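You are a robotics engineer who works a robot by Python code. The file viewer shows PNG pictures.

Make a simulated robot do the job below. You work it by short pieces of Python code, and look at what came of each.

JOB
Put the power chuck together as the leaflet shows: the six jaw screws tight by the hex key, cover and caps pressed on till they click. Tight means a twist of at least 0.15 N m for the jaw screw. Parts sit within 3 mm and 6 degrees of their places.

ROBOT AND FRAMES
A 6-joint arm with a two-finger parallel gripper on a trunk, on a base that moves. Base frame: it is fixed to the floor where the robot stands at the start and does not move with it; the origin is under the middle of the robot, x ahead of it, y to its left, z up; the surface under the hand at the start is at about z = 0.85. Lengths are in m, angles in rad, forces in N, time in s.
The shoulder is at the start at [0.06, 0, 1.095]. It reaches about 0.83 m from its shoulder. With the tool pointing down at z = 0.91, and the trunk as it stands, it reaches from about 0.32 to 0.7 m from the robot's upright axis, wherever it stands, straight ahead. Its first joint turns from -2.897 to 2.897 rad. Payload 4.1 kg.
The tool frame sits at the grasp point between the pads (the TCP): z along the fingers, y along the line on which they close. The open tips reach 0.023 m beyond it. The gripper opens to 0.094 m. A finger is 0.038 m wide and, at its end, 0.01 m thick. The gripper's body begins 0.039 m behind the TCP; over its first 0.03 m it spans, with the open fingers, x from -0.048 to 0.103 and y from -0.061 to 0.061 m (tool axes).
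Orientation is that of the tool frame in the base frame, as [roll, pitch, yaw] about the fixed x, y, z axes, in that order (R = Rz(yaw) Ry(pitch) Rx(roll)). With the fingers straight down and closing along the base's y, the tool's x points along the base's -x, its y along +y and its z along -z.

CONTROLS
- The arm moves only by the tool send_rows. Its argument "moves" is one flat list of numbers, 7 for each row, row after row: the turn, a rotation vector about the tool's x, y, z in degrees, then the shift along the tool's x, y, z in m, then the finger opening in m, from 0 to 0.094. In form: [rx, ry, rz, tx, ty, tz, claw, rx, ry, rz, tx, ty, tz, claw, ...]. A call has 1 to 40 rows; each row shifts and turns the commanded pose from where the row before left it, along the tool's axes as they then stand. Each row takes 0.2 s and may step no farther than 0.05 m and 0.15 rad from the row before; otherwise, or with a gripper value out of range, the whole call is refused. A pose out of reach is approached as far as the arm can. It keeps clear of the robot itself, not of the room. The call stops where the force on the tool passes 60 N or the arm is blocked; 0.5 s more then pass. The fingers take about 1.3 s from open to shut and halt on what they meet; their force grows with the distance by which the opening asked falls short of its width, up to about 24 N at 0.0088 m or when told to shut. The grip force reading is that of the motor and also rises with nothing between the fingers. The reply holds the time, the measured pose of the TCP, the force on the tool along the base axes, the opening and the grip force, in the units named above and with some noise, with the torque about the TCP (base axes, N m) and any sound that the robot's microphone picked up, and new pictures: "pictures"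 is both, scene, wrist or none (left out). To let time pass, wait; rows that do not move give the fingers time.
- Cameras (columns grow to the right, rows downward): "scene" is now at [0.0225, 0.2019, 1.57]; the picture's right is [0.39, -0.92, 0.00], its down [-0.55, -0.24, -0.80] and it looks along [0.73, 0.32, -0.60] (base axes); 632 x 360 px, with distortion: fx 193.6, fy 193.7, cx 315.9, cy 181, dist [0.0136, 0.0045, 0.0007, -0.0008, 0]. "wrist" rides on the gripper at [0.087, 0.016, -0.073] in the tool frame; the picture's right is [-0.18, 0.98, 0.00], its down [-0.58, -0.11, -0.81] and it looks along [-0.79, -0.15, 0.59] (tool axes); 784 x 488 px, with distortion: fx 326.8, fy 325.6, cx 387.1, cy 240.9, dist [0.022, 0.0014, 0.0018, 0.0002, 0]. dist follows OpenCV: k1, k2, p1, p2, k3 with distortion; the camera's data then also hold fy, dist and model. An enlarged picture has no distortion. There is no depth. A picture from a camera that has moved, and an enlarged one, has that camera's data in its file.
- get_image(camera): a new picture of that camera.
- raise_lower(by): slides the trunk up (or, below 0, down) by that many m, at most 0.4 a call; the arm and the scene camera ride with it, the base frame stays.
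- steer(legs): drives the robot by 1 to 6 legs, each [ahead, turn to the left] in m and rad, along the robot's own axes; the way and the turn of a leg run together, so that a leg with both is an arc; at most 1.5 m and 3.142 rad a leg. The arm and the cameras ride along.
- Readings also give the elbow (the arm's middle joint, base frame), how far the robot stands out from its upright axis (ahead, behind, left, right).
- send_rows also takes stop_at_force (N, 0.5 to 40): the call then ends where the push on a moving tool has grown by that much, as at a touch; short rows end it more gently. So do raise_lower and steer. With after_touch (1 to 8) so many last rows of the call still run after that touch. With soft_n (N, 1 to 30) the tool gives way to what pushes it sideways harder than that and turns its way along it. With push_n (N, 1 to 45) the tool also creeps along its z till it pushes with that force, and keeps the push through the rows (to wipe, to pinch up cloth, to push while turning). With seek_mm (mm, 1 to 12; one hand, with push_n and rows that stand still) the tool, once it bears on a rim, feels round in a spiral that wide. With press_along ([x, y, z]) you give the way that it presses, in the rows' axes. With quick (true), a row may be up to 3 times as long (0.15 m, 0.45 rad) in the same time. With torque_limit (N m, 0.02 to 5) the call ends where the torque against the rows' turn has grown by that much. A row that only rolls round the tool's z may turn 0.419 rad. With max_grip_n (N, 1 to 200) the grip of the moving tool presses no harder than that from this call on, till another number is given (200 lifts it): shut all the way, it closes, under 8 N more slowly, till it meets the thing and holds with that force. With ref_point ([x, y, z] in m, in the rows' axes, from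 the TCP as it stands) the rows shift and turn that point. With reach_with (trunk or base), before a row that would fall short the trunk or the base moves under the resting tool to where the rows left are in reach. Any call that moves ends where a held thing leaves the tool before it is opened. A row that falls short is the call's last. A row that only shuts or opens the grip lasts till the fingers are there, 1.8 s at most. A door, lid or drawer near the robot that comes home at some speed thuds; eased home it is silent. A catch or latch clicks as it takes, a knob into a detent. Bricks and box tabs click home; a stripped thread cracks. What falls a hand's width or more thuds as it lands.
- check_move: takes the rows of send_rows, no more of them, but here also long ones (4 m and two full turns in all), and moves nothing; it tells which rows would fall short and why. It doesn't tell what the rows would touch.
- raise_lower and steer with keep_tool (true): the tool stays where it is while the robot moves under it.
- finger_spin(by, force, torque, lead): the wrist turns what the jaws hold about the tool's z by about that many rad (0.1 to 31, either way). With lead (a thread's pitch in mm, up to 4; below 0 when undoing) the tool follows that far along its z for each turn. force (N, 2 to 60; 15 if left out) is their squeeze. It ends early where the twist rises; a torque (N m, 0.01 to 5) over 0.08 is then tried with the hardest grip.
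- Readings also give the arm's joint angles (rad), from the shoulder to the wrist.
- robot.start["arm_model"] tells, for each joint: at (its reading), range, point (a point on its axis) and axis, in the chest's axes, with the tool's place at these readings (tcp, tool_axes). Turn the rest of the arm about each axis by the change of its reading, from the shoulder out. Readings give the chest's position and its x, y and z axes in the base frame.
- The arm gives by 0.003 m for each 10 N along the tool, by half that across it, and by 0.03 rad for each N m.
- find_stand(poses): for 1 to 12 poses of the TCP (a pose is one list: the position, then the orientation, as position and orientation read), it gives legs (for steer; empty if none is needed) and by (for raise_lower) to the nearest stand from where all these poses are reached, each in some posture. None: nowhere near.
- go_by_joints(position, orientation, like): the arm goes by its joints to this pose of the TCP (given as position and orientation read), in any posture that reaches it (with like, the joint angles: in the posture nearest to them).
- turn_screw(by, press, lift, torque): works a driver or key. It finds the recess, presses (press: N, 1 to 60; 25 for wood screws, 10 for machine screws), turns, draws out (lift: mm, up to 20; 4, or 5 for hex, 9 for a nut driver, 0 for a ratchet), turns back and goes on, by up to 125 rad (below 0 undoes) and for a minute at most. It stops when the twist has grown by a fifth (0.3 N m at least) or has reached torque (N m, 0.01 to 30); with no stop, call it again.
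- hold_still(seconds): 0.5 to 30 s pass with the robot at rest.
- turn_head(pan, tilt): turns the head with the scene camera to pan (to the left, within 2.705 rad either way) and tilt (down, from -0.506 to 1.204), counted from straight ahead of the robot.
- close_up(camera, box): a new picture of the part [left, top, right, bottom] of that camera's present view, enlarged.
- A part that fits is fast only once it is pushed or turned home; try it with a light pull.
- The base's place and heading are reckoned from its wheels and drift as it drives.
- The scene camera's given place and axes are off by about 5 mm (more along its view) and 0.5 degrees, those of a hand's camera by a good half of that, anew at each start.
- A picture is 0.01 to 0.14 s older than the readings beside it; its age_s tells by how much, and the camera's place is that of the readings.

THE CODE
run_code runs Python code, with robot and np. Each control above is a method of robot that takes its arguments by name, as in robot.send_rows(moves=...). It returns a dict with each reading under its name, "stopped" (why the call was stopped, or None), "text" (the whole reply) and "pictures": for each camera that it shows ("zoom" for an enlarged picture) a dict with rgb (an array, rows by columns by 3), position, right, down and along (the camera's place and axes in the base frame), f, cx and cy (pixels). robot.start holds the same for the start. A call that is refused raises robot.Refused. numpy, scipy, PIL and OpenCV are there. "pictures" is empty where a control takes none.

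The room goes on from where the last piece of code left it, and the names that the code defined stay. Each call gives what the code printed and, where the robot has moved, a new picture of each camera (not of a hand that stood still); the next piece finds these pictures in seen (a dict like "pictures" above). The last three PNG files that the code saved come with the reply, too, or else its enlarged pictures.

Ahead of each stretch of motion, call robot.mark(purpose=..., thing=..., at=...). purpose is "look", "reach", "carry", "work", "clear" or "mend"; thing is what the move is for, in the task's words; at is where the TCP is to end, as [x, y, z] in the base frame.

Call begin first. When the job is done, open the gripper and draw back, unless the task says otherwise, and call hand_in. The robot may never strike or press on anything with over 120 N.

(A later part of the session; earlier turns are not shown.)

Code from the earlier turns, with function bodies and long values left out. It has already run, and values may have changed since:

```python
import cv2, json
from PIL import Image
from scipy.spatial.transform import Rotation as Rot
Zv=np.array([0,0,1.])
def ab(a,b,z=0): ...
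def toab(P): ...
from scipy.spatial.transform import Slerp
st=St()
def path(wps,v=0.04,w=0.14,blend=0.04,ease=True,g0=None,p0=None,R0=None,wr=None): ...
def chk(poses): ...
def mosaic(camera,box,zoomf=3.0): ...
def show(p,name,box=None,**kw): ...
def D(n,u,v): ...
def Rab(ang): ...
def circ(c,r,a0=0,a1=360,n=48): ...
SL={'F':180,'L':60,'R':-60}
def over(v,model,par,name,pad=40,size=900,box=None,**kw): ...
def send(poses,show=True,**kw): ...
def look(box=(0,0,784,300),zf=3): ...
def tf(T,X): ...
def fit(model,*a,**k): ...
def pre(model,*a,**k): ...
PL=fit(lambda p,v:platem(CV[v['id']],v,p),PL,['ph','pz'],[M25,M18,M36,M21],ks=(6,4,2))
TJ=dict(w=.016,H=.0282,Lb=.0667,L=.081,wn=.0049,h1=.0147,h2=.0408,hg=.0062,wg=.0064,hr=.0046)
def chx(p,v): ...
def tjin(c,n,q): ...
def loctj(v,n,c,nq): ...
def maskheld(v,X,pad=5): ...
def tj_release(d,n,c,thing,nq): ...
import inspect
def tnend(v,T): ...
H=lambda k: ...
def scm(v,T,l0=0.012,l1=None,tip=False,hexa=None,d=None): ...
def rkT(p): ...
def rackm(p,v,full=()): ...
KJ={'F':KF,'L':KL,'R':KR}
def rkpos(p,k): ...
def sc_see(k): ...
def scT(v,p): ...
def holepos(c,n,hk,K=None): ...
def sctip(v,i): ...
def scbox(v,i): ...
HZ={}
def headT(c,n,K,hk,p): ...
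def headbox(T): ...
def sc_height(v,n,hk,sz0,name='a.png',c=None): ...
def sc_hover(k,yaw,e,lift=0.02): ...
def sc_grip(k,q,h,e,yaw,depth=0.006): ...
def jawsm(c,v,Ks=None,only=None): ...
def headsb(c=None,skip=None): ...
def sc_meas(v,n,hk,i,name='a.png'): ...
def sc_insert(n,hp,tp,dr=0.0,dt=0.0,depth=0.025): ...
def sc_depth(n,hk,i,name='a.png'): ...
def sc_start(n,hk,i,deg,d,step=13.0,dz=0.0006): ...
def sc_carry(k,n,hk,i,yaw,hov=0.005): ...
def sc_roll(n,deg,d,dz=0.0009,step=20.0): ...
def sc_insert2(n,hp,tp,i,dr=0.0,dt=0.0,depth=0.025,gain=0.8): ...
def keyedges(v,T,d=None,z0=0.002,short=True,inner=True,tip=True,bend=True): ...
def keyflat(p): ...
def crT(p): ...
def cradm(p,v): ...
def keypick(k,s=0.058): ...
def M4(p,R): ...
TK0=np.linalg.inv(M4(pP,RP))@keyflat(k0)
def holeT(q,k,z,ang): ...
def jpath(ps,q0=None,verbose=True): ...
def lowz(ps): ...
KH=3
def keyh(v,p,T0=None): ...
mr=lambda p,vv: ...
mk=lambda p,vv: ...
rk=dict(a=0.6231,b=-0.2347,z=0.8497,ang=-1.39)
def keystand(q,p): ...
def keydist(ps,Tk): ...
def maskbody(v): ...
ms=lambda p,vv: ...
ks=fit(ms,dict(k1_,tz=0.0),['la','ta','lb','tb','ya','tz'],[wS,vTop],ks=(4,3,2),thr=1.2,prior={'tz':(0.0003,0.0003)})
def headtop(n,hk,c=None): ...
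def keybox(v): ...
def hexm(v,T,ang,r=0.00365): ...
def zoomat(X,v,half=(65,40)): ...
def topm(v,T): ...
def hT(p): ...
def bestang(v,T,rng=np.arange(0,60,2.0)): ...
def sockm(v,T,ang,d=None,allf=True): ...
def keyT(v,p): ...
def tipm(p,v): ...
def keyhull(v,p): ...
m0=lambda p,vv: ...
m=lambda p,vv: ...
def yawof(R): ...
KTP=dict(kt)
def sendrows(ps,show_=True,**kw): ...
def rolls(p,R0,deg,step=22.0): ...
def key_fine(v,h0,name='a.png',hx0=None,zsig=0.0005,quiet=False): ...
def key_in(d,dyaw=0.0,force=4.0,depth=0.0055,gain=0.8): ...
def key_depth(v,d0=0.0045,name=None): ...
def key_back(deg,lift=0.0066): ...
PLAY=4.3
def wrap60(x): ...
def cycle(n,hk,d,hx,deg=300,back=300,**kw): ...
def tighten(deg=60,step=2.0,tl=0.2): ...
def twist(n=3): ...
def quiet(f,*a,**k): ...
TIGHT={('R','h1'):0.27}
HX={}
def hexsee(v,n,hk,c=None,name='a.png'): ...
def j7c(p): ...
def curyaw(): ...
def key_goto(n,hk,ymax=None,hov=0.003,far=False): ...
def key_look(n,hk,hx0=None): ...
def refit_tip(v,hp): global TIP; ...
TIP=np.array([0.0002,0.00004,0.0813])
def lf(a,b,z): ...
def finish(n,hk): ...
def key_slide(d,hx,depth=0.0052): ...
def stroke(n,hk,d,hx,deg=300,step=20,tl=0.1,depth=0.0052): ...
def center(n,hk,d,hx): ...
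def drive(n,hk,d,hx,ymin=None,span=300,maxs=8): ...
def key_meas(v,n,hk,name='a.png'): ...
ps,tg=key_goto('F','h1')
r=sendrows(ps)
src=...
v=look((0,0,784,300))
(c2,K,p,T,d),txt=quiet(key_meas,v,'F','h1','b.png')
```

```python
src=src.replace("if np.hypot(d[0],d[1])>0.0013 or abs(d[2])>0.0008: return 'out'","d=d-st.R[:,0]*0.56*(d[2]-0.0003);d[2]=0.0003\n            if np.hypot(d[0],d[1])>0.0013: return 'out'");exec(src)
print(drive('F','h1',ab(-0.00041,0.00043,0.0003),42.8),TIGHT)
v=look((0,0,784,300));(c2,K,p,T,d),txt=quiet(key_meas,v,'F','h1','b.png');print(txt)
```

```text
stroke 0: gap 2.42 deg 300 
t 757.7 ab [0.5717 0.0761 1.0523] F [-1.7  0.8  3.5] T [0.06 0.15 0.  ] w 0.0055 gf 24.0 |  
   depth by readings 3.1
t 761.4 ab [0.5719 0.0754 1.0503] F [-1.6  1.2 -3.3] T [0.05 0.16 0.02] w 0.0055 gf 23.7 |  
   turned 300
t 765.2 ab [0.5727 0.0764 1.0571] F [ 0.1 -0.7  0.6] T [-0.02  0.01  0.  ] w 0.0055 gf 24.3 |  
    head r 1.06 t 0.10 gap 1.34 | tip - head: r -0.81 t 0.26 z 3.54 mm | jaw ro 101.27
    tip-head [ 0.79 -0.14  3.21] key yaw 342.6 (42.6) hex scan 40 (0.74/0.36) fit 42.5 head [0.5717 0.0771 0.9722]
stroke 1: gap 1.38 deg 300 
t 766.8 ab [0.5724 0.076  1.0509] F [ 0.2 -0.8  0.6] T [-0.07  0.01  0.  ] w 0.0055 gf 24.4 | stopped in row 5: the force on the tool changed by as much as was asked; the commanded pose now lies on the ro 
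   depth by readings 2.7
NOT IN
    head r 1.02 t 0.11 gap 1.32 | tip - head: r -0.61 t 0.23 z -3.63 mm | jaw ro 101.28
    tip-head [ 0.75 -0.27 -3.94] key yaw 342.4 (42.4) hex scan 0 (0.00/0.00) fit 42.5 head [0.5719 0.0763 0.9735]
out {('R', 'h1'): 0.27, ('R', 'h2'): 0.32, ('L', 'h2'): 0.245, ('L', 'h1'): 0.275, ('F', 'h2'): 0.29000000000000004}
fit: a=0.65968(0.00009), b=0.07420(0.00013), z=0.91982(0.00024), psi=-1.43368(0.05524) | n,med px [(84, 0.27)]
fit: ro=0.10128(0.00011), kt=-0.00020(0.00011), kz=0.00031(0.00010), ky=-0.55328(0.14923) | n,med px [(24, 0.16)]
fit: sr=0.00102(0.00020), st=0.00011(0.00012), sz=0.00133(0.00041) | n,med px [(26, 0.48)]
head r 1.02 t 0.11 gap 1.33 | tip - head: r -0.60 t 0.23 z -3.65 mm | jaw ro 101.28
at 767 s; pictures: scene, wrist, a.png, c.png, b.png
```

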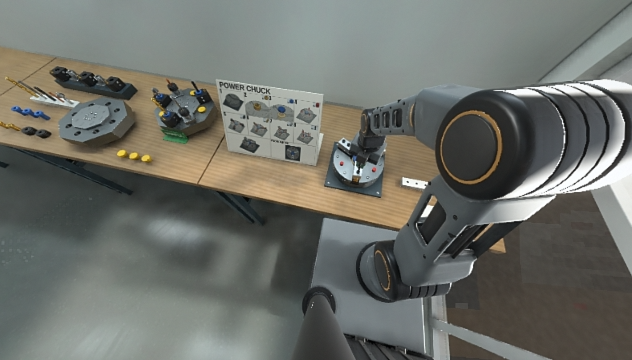

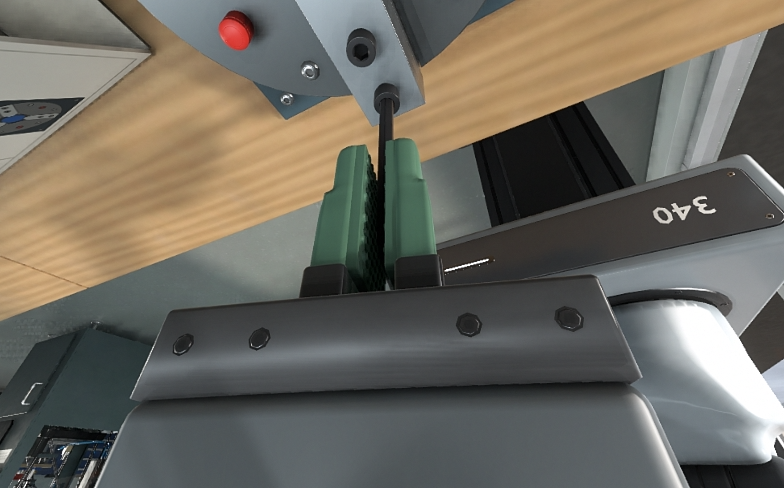

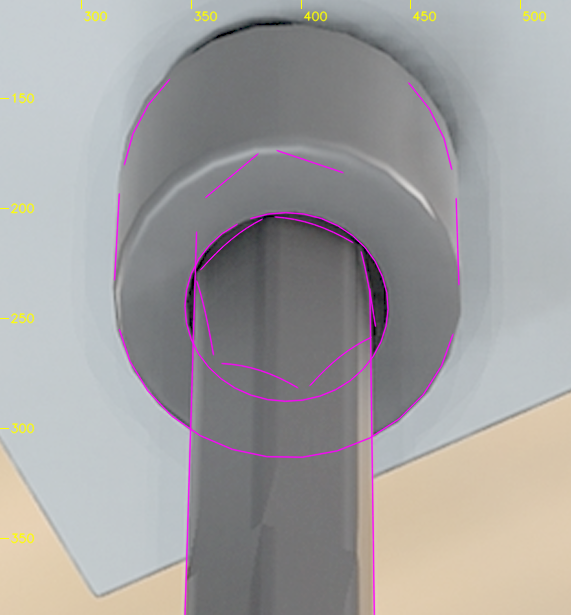

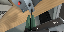

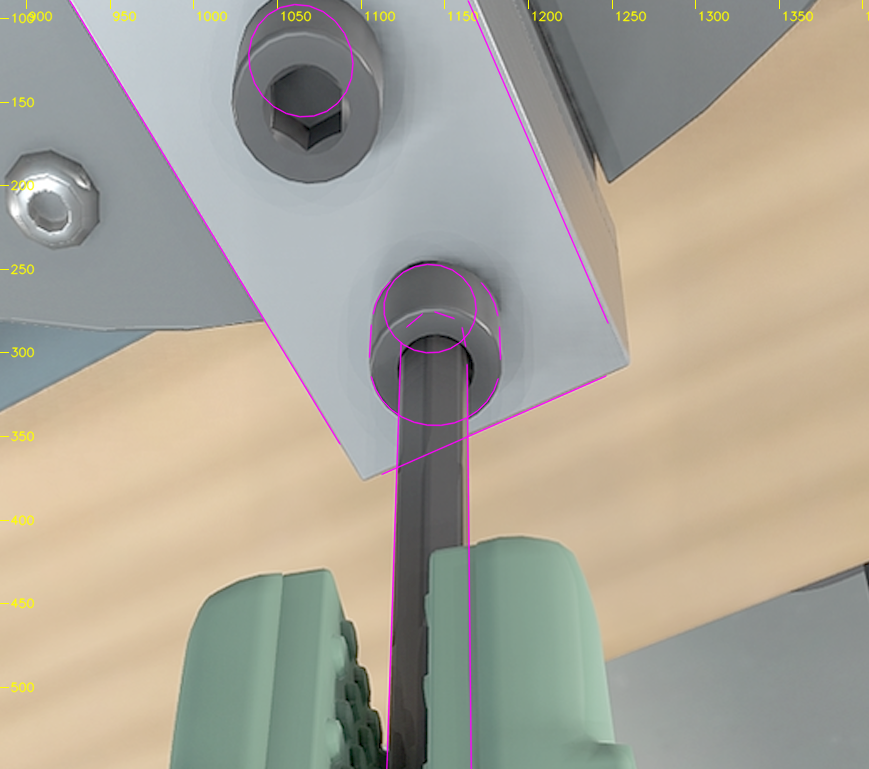

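```python
j0=st.r['joint angles'][6];deg=curyaw()-(j7c(st.p)-160)
r=sendrows(rolls(st.p,st.R,deg,17),torque_limit=0.2);print(np.degrees(st.r['joint angles'][6]-j0))
HZ[('F','h1')]['sz']=0.0007
if r['stopped']: print(finish('F','h1'))
elif r['torque'][2]<0.13:
    key_back(300,lift=0.0062);v,K,p,d,hp,hx=key_look('F','h1',yawof(st.R)%60)
```

```text
t 771.0 ab [0.5721 0.0762 1.0505] F [-0.1 -1.1 -0.7] T [-0.07  0.06  0.02] w 0.0055 gf 24.4 |  
304.4124765530064
t 774.7 ab [0.5723 0.0761 1.0571] F [-0.4 -0.1 -1.4] T [-0.01 -0.02  0.02] w 0.0055 gf 23.8 |  
    head r 0.95 t 0.16 gap 0.52 | tip - head: r -0.85 t 0.20 z 3.68 mm | jaw ro 101.34
    tip-head [ 0.85 -0.14  3.33] key yaw 342.3 (42.3) hex scan 44 (0.74/0.36) fit 43.2 head [0.5716 0.0765 0.9721]
at 775 s; pictures: scene, wrist, c.png, b.png, a.png
```

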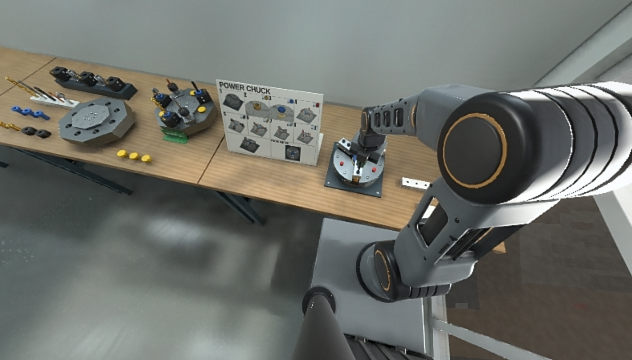

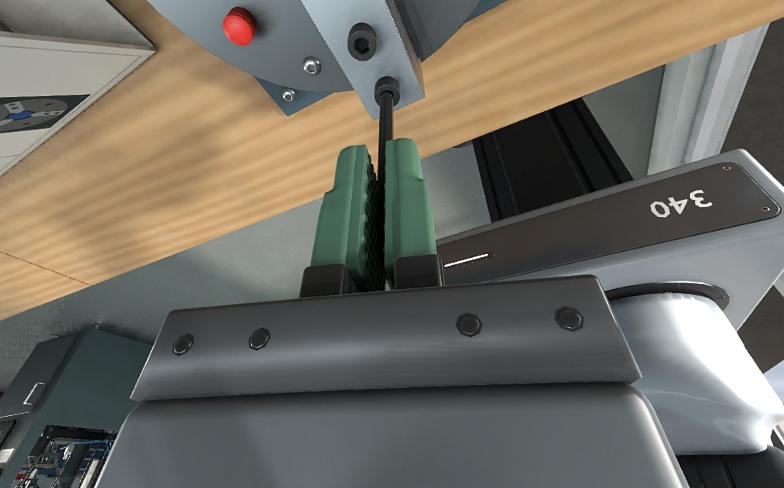

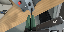

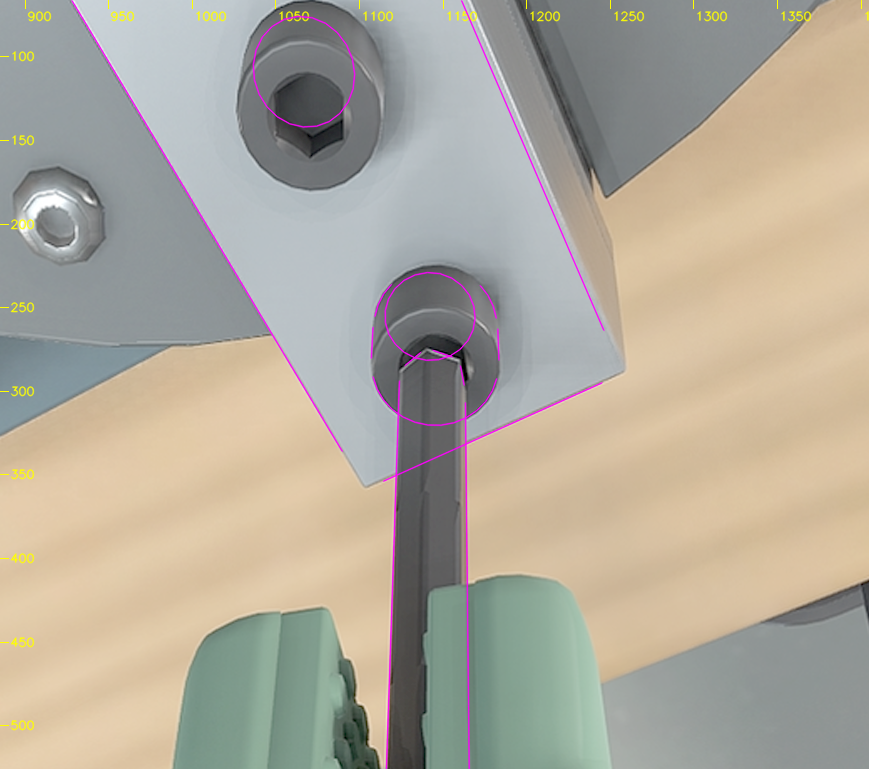

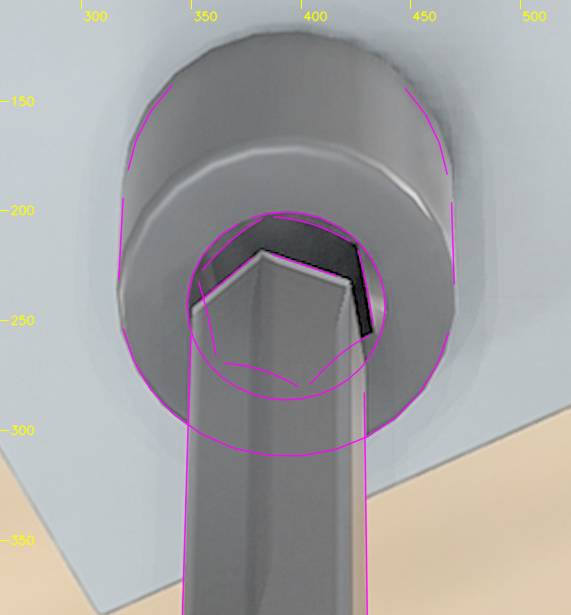

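```python
HZ[('F','h1')]['sz']=0.0005
print(drive('F','h1',ab(0.0001,0.00015,0.0022),42.8,maxs=1),TIGHT)
v=look((0,0,784,300));(c2,K,p,T,d),txt=quiet(key_meas,v,'F','h1','b.png');print(txt)
```

```text
stroke 0: gap 0.50 deg 300 slow
t 776.0 ab [0.5725 0.0759 1.0498] F [-1.   0.2 -0.6] T [-0.02  0.01  0.  ] w 0.0055 gf 23.9 |  
   depth by readings 4.6
t 780.1 ab [0.5723 0.076  1.0495] F [-1.   0.6  0.4] T [-0.01 -0.    0.  ] w 0.0055 gf 24.0 | stopped in row 18: the torque grew by the amount asked; the commanded pose is now the measured one 
   turned 204
t 781.2 ab [0.5722 0.0761 1.0495] F [-1.8  0.4 -0.7] T [-0.06  0.07  0.29] w 0.0055 gf 24.2 |  
   turned 7.9 deg []
   twist [0.29, 0.24] mean 0.265
tight {('R', 'h1'): 0.27, ('R', 'h2'): 0.32, ('L', 'h2'): 0.245, ('L', 'h1'): 0.275, ('F', 'h2'): 0.29000000000000004, ('F', 'h1'): 0.265}
fit: a=0.65948(0.00009), b=0.07391(0.00005), z=0.92082(0.00012), psi=-1.42866(0.03479) | n,med px [(103, 0.35)]
fit: ro=0.10128(0.00004), kt=-0.00107(0.00010), kz=0.00038(0.00009), ky=-1.19985(0.10398) | n,med px [(72, 0.41)]
fit: sr=0.00116(0.00011), st=0.00003(0.00019), sz=0.00010(0.00039) | n,med px [(26, 0.24)]
head r 1.16 t 0.03 gap 0.10 | tip - head: r 0.09 t 0.47 z -4.79 mm | jaw ro 101.28
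at 782 s; pictures: scene, wrist, c.png, b.png
```

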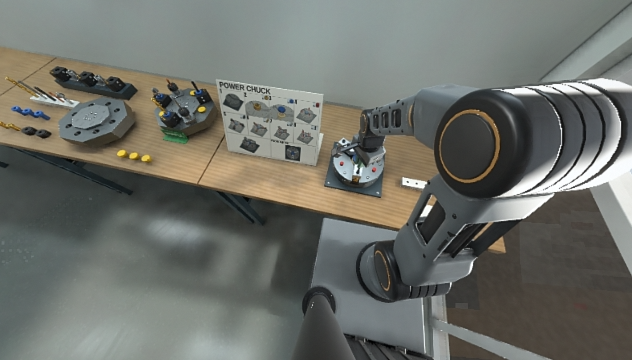

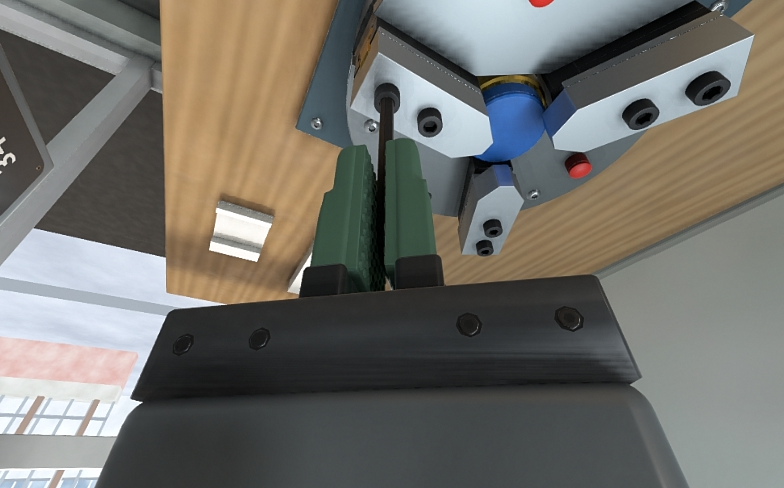

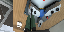

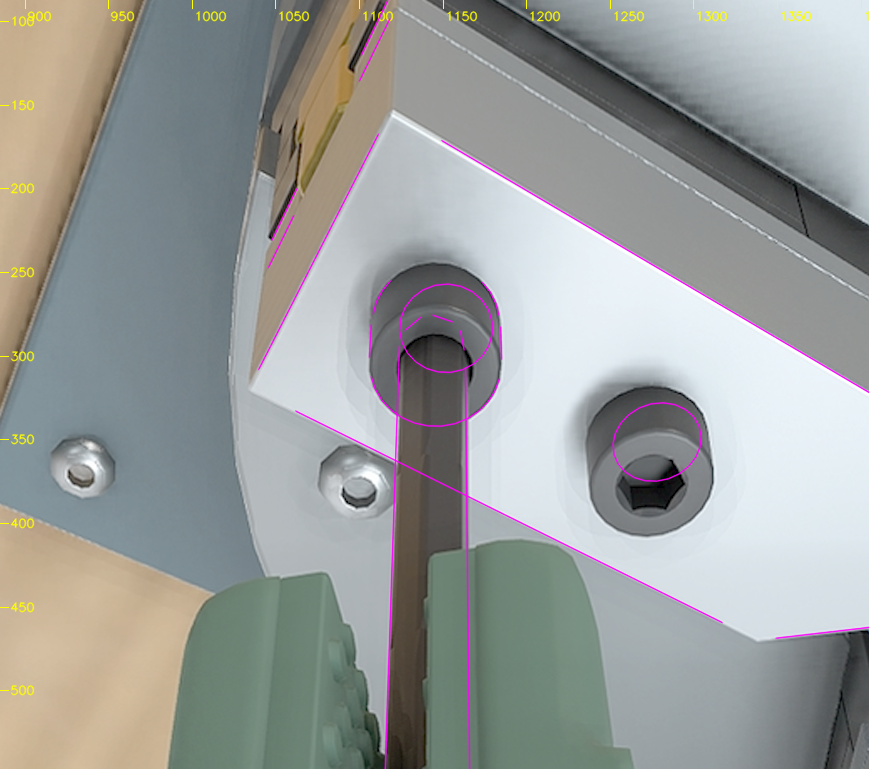

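```python
HZ[('F','h1')]['sz']=0.0
for key,exp in ((('R','h1'),33.5),(('R','h2'),39.5),(('L','h2'),10.4),(('L','h1'),25.5),(('F','h2'),26.1)):
    h=hexsee(v,*key,c2,None);print('    expected',exp)
s=mosaic('scene',(270,130,320,170),6);show(s,'a.png',size=1400,gamma=0.8)
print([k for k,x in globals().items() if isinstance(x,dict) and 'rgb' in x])
```

```text
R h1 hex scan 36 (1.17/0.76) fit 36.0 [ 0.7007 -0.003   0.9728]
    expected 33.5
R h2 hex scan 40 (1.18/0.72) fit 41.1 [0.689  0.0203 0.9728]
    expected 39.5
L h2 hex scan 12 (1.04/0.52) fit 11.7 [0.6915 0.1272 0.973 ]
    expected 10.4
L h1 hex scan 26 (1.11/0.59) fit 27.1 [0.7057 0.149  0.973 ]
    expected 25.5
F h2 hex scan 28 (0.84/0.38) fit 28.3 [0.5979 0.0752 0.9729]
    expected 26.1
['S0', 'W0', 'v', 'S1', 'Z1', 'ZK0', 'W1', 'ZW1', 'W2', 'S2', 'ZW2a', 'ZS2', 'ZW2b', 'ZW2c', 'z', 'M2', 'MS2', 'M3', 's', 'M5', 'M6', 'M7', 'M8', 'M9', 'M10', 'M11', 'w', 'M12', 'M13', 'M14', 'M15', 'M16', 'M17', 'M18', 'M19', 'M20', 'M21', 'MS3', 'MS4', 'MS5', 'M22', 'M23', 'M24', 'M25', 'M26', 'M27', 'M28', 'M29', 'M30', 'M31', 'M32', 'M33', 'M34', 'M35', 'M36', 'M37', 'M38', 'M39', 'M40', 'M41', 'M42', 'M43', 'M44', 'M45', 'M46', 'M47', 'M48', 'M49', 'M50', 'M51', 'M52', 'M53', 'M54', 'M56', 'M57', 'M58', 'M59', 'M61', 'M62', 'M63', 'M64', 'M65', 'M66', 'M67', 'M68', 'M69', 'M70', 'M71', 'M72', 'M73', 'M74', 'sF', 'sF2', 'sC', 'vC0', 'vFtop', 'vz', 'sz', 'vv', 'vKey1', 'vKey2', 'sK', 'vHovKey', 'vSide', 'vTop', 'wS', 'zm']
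at 782 s; pictures: a.png
```

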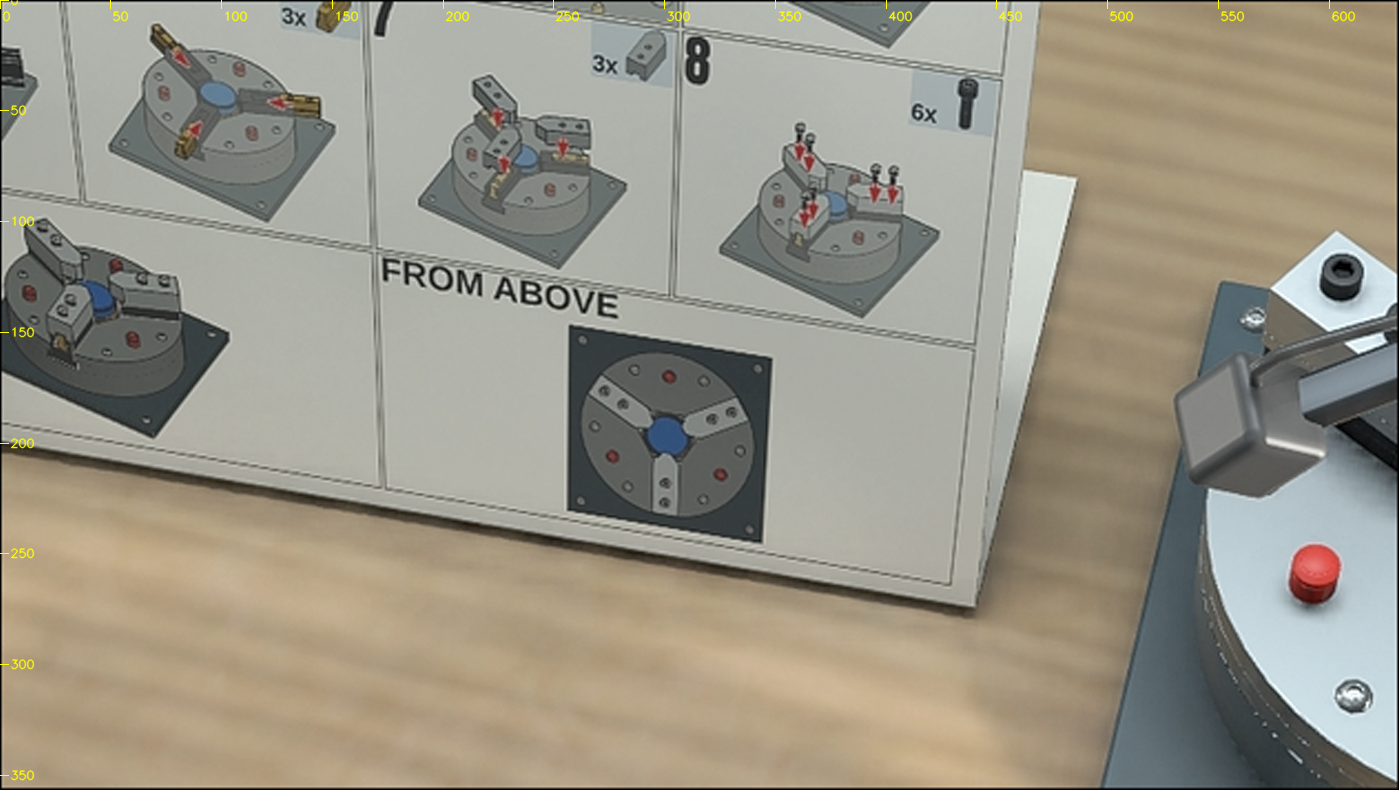

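```python
print(PL)
src_=np.float32([D('a',*x)[1:] for x in((569.5,325),(772,357.5),(762,543),(567,509.5))]);ph=PL['ph'];S=3500;Cx=500
dst=np.float32([[Cx-ph*S,Cx-ph*S],[Cx+ph*S,Cx-ph*S],[Cx+ph*S,Cx+ph*S],[Cx-ph*S,Cx+ph*S]])
Hm=cv2.getPerspectiveTransform(src_,dst);im=cv2.warpPerspective(s['rgb'],Hm,(1000,1000),flags=cv2.INTER_CUBIC);im=(255*(im/255.)**0.75).astype(np.uint8)
def px(X): X=np.atleast_2d(X);return np.round(np.c_[Cx-X[:,1]*S,Cx-X[:,0]*S]*8).astype(np.int32)
def dr(X,col=(255,0,255)): cv2.polylines(im,[px(X)],False,col,1,cv2.LINE_AA,3)
dr(circ([0,0,0],0.105))
for n in SL:
    a_=np.radians(SL[n]);u=np.array([np.cos(a_),np.sin(a_),0]);t=np.array([-u[1],u[0],0]);ro={'F':0.1011,'L':0.1027,'R':0.1025}[n]
    P=[(0,1),(0,-1),(-TJ['Lb'],-1),(-TJ['L'],-TJ['wn']/TJ['w']),(-TJ['L'],TJ['wn']/TJ['w']),(-TJ['Lb'],1),(0,1)]
    dr(np.array([u*(ro+x)+t*y*TJ['w'] for x,y in P]))
    for hk in('h1','h2'): dr(circ(u*(ro-TJ[hk]+HZ[(n,hk)]['sr']),0.0065),(0,255,255))
Image.fromarray(im).save('a.png')
```

```text
{'ph': np.float64(0.120219768892455), 'pz': np.float64(0.05899312420203884), 'pt': 0.01}
at 782 s; pictures: a.png
```

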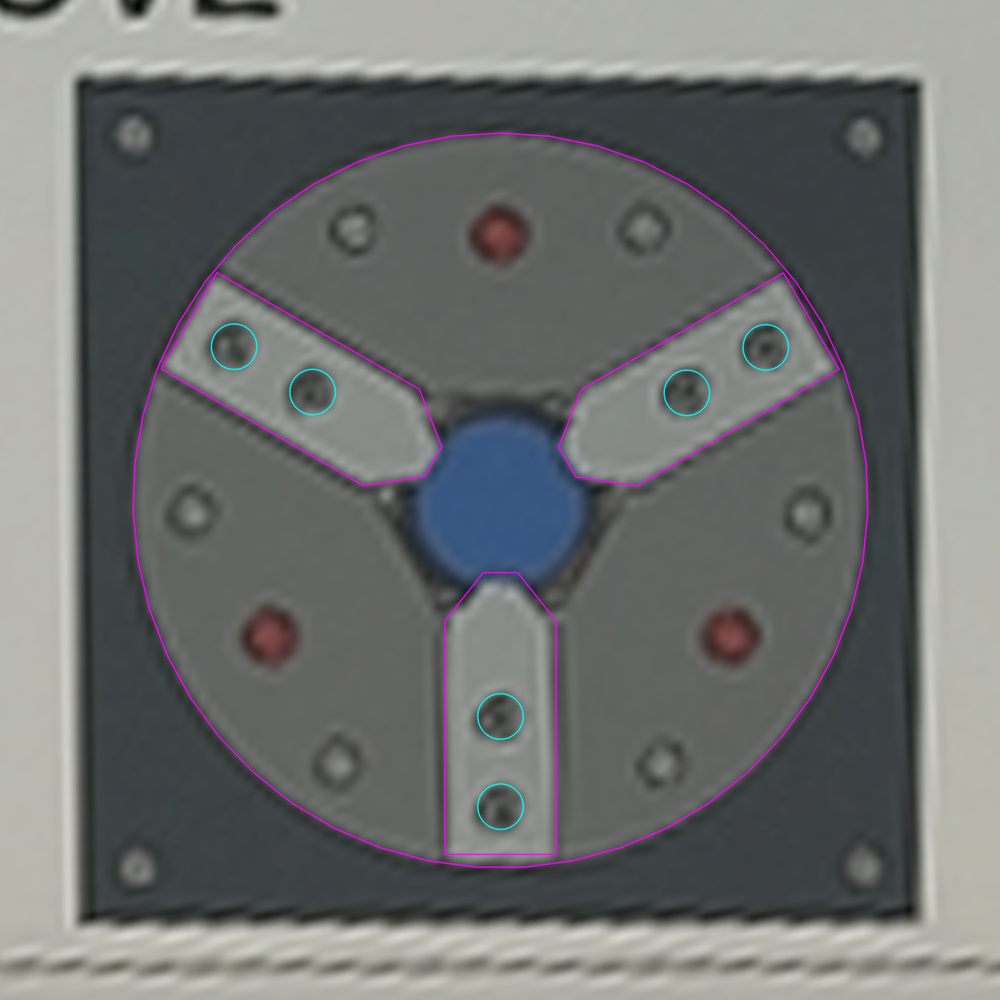

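```python
R=Rab(178.6);tg=holeT(rk,KH,0.022+0.005,0)[:3,3]-R@TIP;p0=st.p.copy();y=curyaw()+PLAY+1
up=[(p0+Zv*0.001,Rab(y),0.0),(p0+Zv*0.008,Rab(y),0.0)];x=toab(tg)
ps=up+path([(p0+Zv*0.022+ab(0,-0.01,0),Rab(y+3),0.0),(ab(x[0]-0.01,x[1]+0.04,1.062),R,0.0),(tg+Zv*0.02,R,0.0),(tg,R,0.0)],p0=up[-1][0],R0=up[-1][1],g0=0.0,v=0.042,blend=0.05)
print(np.array([toab(p+Q@TIP) for p,Q,g in ps]).round(3).tolist());chk(ps)
robot.mark(purpose='carry',thing='hex key',at=[float(x) for x in tg])
r=sendrows(ps)
v=look((0,0,784,300))
q=fit(mr,pre(mr,rk,['a','b'],v,25),['a','b','z','ang'],[maskheld(v,keybox(v),4)],ks=(5,3,2),thr=1.2,prior={'ang':(rk['ang'],0.1)})
hp=holeT(q,KH,0.022,0)[:3,3];k=fit(tipm,KTP,['tx','ty'],[zoomat(hp,v)],ks=(4,3,2),thr=0.8);tip=keyT(v,k)[:3,3];print(toab(tip-hp)*1e3)
over(v,lambda p,w:mr(q,w)+tipm(k,w),q,'a.png',size=1000,gamma=0.6,box=[850,100,1450,500])
```

```text
[[0.572, 0.077, 0.969], [0.572, 0.077, 0.976], [0.573, 0.062, 0.99], [0.578, 0.025, 0.989], [0.583, -0.013, 0.988], [0.589, -0.051, 0.986], [0.595, -0.089, 0.985], [0.6, -0.126, 0.984], [0.606, -0.164, 0.982], [0.611, -0.198, 0.975], [0.616, -0.223, 0.954], [0.62, -0.241, 0.922], [0.623, -0.252, 0.892], [0.623, -0.253, 0.877]]
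every row is in reach
t 784.9 ab [ 0.6214 -0.2533  0.9555] F [0.4 0.1 0.5] T [-0.01  0.    0.04] w 0.0055 gf 23.4 |  
fit: a=0.62327(0.00003), b=-0.23453(0.00003), z=0.84989(0.00005), ang=-1.42780(0.01965) | n,med px [(173, 0.41)]
fit: tx=0.00004(0.00003), ty=0.00013(0.00002) | n,med px [(56, 0.28)]
[-1.6816  0.295   2.1835]
at 785 s; pictures: scene, wrist, c.png, a.png
```

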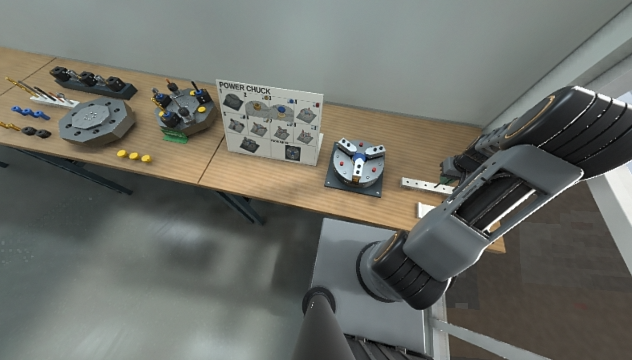

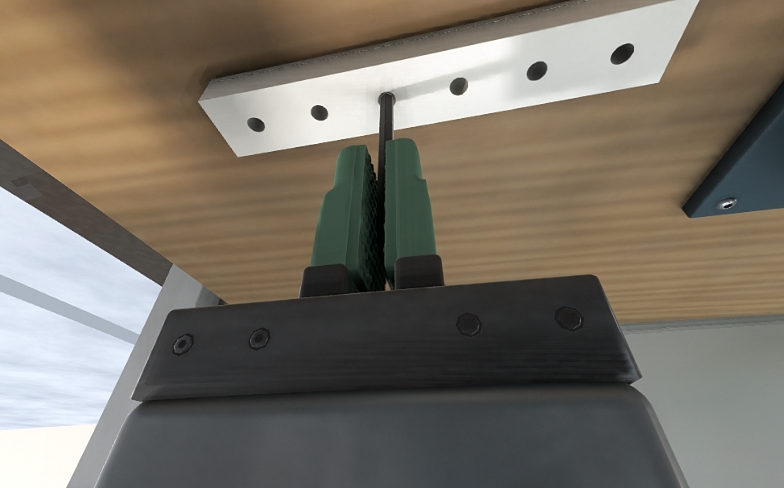

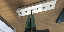

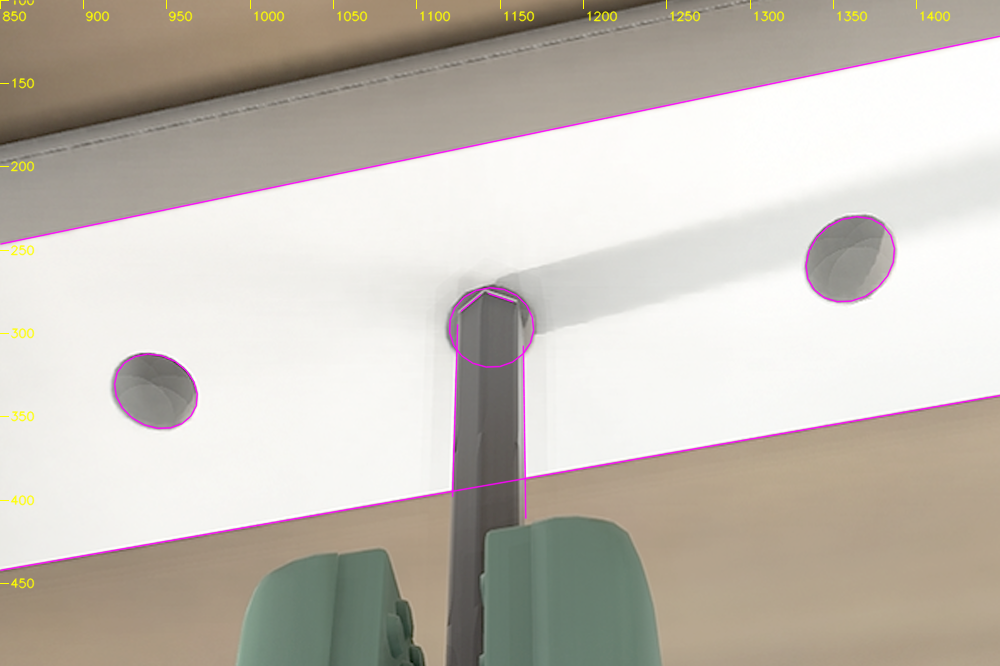

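```python
d=hp-tip;h=-d[2];d[2]=0;p0=st.p+d*0.8
zs=[h,0.0012,-0.002,-0.0065,-0.011,-0.015,-0.018,-0.020]
ps=[(p0+Zv*(z-h),st.R,0.0) for z in zs];z0=st.p[2]-h
r=send(ps,stop_at_force=3);dep=z0-st.mp[2];print('depth by readings %.1f'%(dep*1e3))
if dep>0.0155:
    robot.mark(purpose='clear',thing='hex key',at=[float(x) for x in st.p+Zv*0.046])
    r=send([(st.p,st.R,0.022)])
v=look((0,0,784,300));vTop2=v
q=fit(mr,pre(mr,q,['a','b'],v,25),['a','b','z','ang'],[v],ks=(5,3,2),thr=1.2,prior={'ang':(rk['ang'],0.1)})
ms=lambda p,vv:keyedges(vv,keystand(q,p),z0=0.020,tip=False,inner=False)
ks2=fit(ms,dict(ks,lb=0.0,tb=0.0,ya=-1.4),['lb','tb','ya'],[maskbody(v)],ks=(10,6,3,2),thr=1.2)
over(v,lambda p,w:mr(q,w)+ms(ks2,w),q,'a.png',size=1000,gamma=0.5,box=[850,250,1450,900])
```

```text
t 787.3 ab [ 0.6236 -0.2536  0.9357] F [0.8 0.6 1. ] T [-0.   -0.01  0.  ] w 0.0055 gf 24.1 | stopped in row 8: the force on the tool changed by as much as was asked; the commanded pose now lies on the ro 
depth by readings 17.5
t 788.2 ab [ 0.6236 -0.2535  0.9355] F [-0.2 -0.2  0.8] T [ 0.01 -0.02  0.01] w 0.0215 gf 0.1 |  ['mean force: [0.12, 0.06, 0.11]']
fit: a=0.62339(0.00003), b=-0.23496(0.00003), z=0.84992(0.00004), ang=-1.36261(0.01806) | n,med px [(180, 0.48)]
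fit: lb=-0.00219(0.00147), tb=0.00039(0.00009), ya=-1.73914(0.59544) | n,med px [(51, 0.38)]
at 788 s; pictures: scene, wrist, c.png, a.png
```

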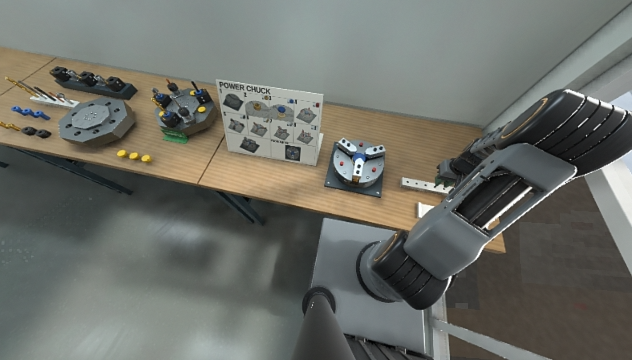

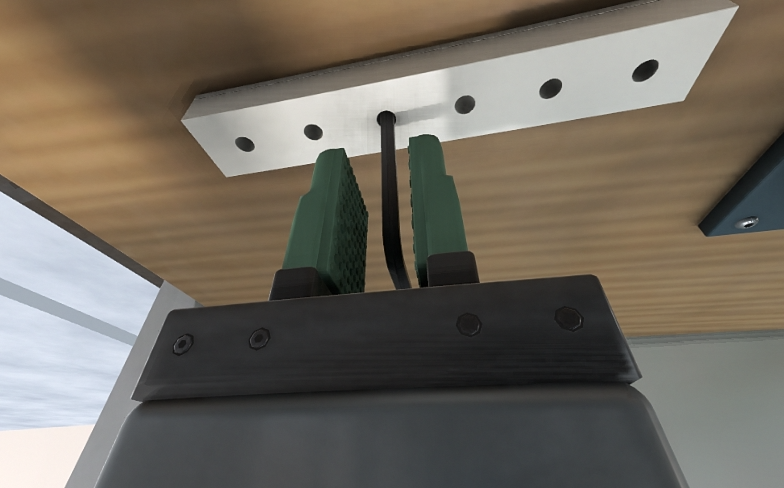

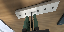

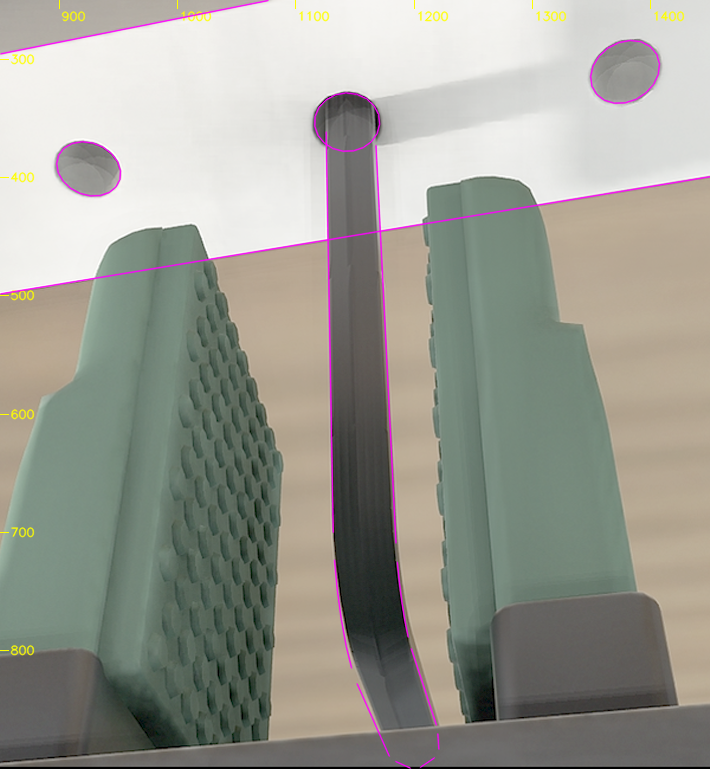

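```python
Tk=keystand(q,ks2);Tg=Tk@np.linalg.inv(TK0);pg,Rg=Tg[:3,3],Tg[:3,:3];p0,R0=st.p.copy(),st.R.copy();sl=Slerp([0,1],Rot.from_matrix([R0,Rg]))
wps=[(p0+Zv*0.047,R0,0.028),(pg-Rg[:,2]*0.047+Zv*0.024+ab(0,-0.005,0),sl(0.7).as_matrix(),0.028),(pg-Rg[:,2]*0.042,Rg,0.026),(pg,Rg,0.022)]
ps=path(wps,v=0.028,blend=0.016);print((keydist(ps,Tk)*1e3).round(1),lowz(ps).min(0));jpath(ps);chk(ps)
assert keydist(ps,Tk).min()>0.005
robot.mark(purpose='reach',thing='hex key',at=[float(x) for x in pg])
r=send(ps);print(r['joint angles'])
v=look((130,0,650,300))
q=fit(mr,pre(mr,q,['a','b'],v,25),['a','b','z','ang'],[v],ks=(5,3,2),thr=1.2,prior={'ang':(rk['ang'],0.1)})
ks3=fit(ms,ks2,['la','ta'],[maskbody(v)],ks=(10,6,3,2),thr=1.2)
Tk=keystand(q,ks3);print((np.linalg.inv(M4(st.p,st.R))@Tk).round(4),TK0.round(4))
over(v,lambda p,w:mr(q,w)+ms(ks3,w),q,'a.png',size=1000,gamma=0.5,box=[500,250,1300,900])
```

```text
[ 7.5 11.1 15.2 13.5 12.3 12.  12.6 14.  16.  18.4 19.6 16.  13.6 12.2 10.1  8.   7.5] [ 0.8814  0.8845 -0.2547]
q min [ 0.22  0.5   0.    1.91 -1.16  0.44 -0.52] max [0.56 0.77 0.   2.1  0.01 0.74 2.34] max step [0.04 0.06 0.   0.04 0.16 0.07 0.3 ] end [ 0.27  0.77  0.    1.98 -1.16  0.7   2.34]
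every row is in reach
t 792.1 ab [ 0.6279 -0.2334  0.9163] F [-0.5 -0.3  0. ] T [ 0.01 -0.   -0.01] w 0.0227 gf 0.1 |  
[0.265, 0.768, 0.0, 1.983, -1.162, 0.7, 2.347]
fit: a=0.62330(0.00004), b=-0.23515(0.00010), z=0.85028(0.00005), ang=-1.35615(0.03507) | n,med px [(113, 0.36)]
fit: la=0.08900(0.00350), ta=-0.00160(0.00018) | n,med px [(18, 0.81)]
[[-0.0079  0.8087 -0.5882  0.0207]
 [ 1.      0.0032 -0.0091 -0.0002]
 [-0.0054 -0.5882 -0.8087  0.0615]
 [ 0.      0.      0.      1.    ]] [[ 0.      0.809  -0.5878  0.0212]
 [ 1.     -0.      0.      0.    ]
 [ 0.     -0.5878 -0.809   0.0615]
 [ 0.      0.      0.      1.    ]]
at 792 s; pictures: scene, wrist, c.png, a.png
```

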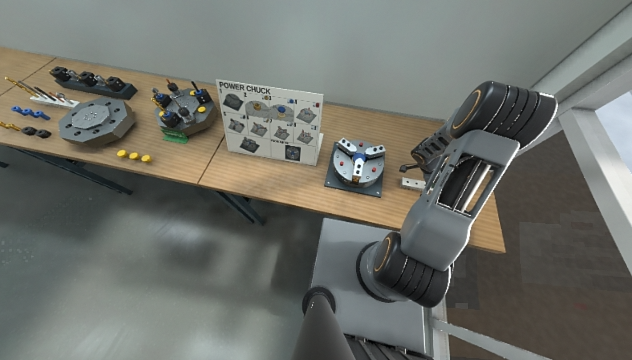

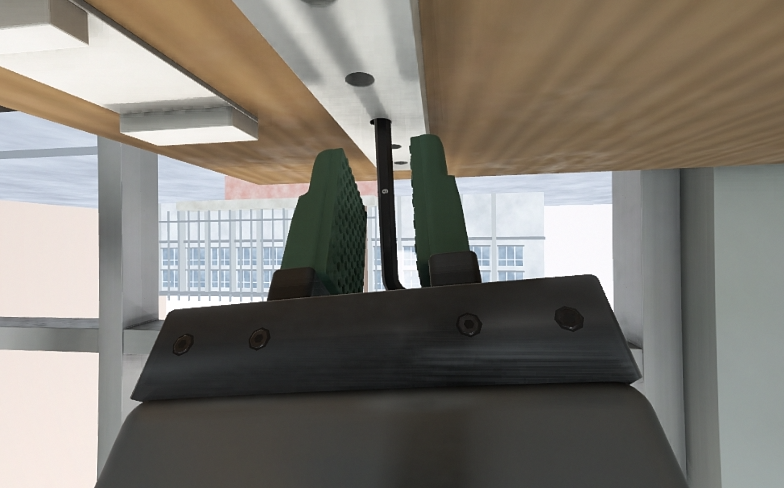

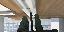

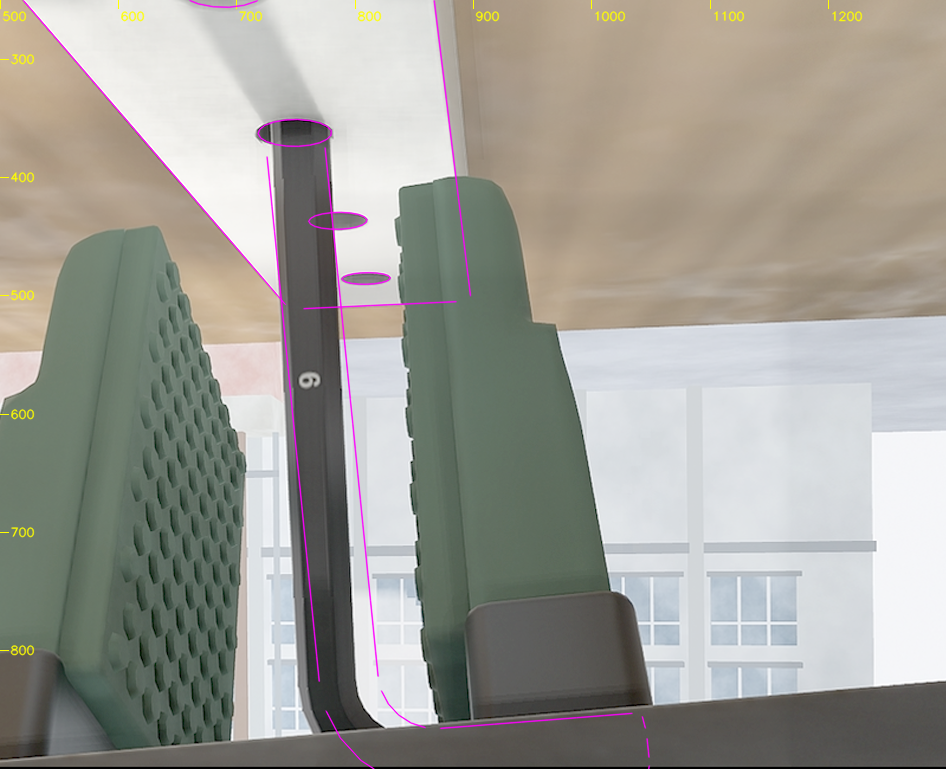

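```python
ks3=fit(ms,dict(ks2,la=0.045,ta=0.0),['la','ta'],[maskbody(v)],ks=(10,6,3,2),thr=1.2)
qa,qb=q,fit(mr,pre(mr,q,['a','b'],vTop2,25),['a','b','z','ang'],[vTop2],ks=(5,3,2),thr=1.2,prior={'ang':(rk['ang'],0.1)})
ms2=lambda p,vv:keyedges(vv,keystand(qa if vv['id']==v['id'] else qb,p),z0=0.020,tip=False,inner=False)
wa,wb=maskbody(v),maskbody(vTop2)
ks3=fit(ms2,ks3,['la','ta','lb','tb','ya'],[wa,wb],ks=(6,4,3,2),thr=1.2,prior={'ya':(-1.4,1.5)})
Tk=keystand(q,ks3);X=np.linalg.inv(M4(st.p,st.R))@Tk;print(X.round(4),tf(X,[0,0,0.058]).round(4),tf(TK0,[0,0,0.058]).round(4))
over(v,lambda p,w:mr(q,w)+ms(ks3,w),q,'a.png',size=1000,gamma=0.5,box=[500,250,1300,900])
```

```text
fit: la=0.03811(0.00162), ta=0.00002(0.00009) | n,med px [(42, 0.35)]
fit: a=0.62339(0.00003), b=-0.23496(0.00003), z=0.84992(0.00004), ang=-1.36261(0.01806) | n,med px [(180, 0.48)]
fit: la=0.04048(0.00169), ta=-0.00003(0.00009), lb=0.00993(0.00116), tb=0.00015(0.00008), ya=-1.73978(0.32890) | n,med px [(42, 0.38), (57, 0.18)]
[[-0.0368  0.8149 -0.5785  0.0204]
 [ 0.9983  0.004  -0.0578  0.0014]
 [-0.0448 -0.5796 -0.8137  0.0615]
 [ 0.      0.      0.      1.    ]] [[-0.0131 -0.002   0.0143]] [[-0.0129  0.      0.0145]]
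at 792 s; pictures: a.png
```

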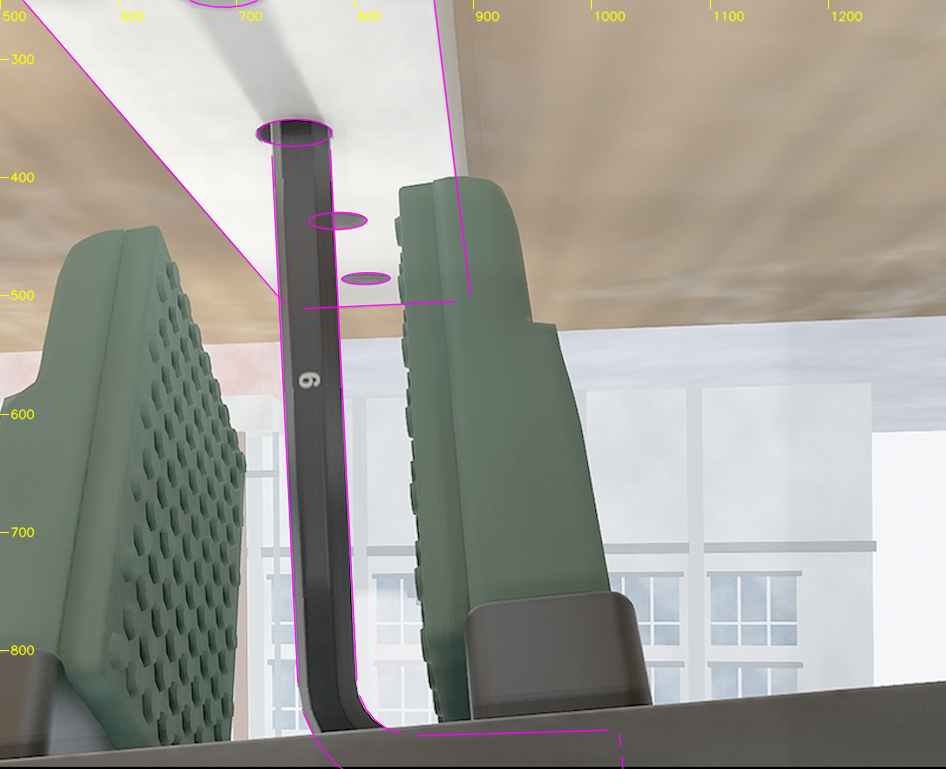

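```python
Tg=Tk@np.linalg.inv(TK0);pg,Rg=Tg[:3,3],Tg[:3,:3]
r=send([(pg,Rg,0.019),(pg,Rg,0.019),(pg,Rg,0.019),(pg,Rg,0.0)])
v=look((130,0,650,300))
q=fit(mr,pre(mr,q,['a','b'],v,25),['a','b','z','ang'],[v],ks=(5,3,2),thr=1.2,prior={'ang':(rk['ang'],0.1)})
Tk=keystand(q,ks3);X=np.linalg.inv(M4(st.p,st.R))@Tk;print(X.round(4))
over(v,lambda p,w:mr(q,w)+ms(ks3,w),q,'a.png',size=1000,gamma=0.5,box=[500,250,1300,900])
```

```text
t 793.6 ab [ 0.6259 -0.2329  0.916 ] F [-1.4 -0.1  0.6] T [0.02 0.04 0.01] w 0.0063 gf 24.1 |  ['mean force: [-0.05, -0.01, 0.33]']
fit: a=0.62275(0.00003), b=-0.23527(0.00011), z=0.84930(0.00006), ang=-1.26730(0.03123) | n,med px [(85, 0.31)]
[[ 0.0046  0.8071 -0.5904  0.0212]
 [ 1.     -0.0046  0.0015 -0.0004]
 [-0.0015 -0.5904 -0.8071  0.0618]
 [ 0.      0.      0.      1.    ]]
at 794 s; pictures: scene, wrist, c.png, a.png
```

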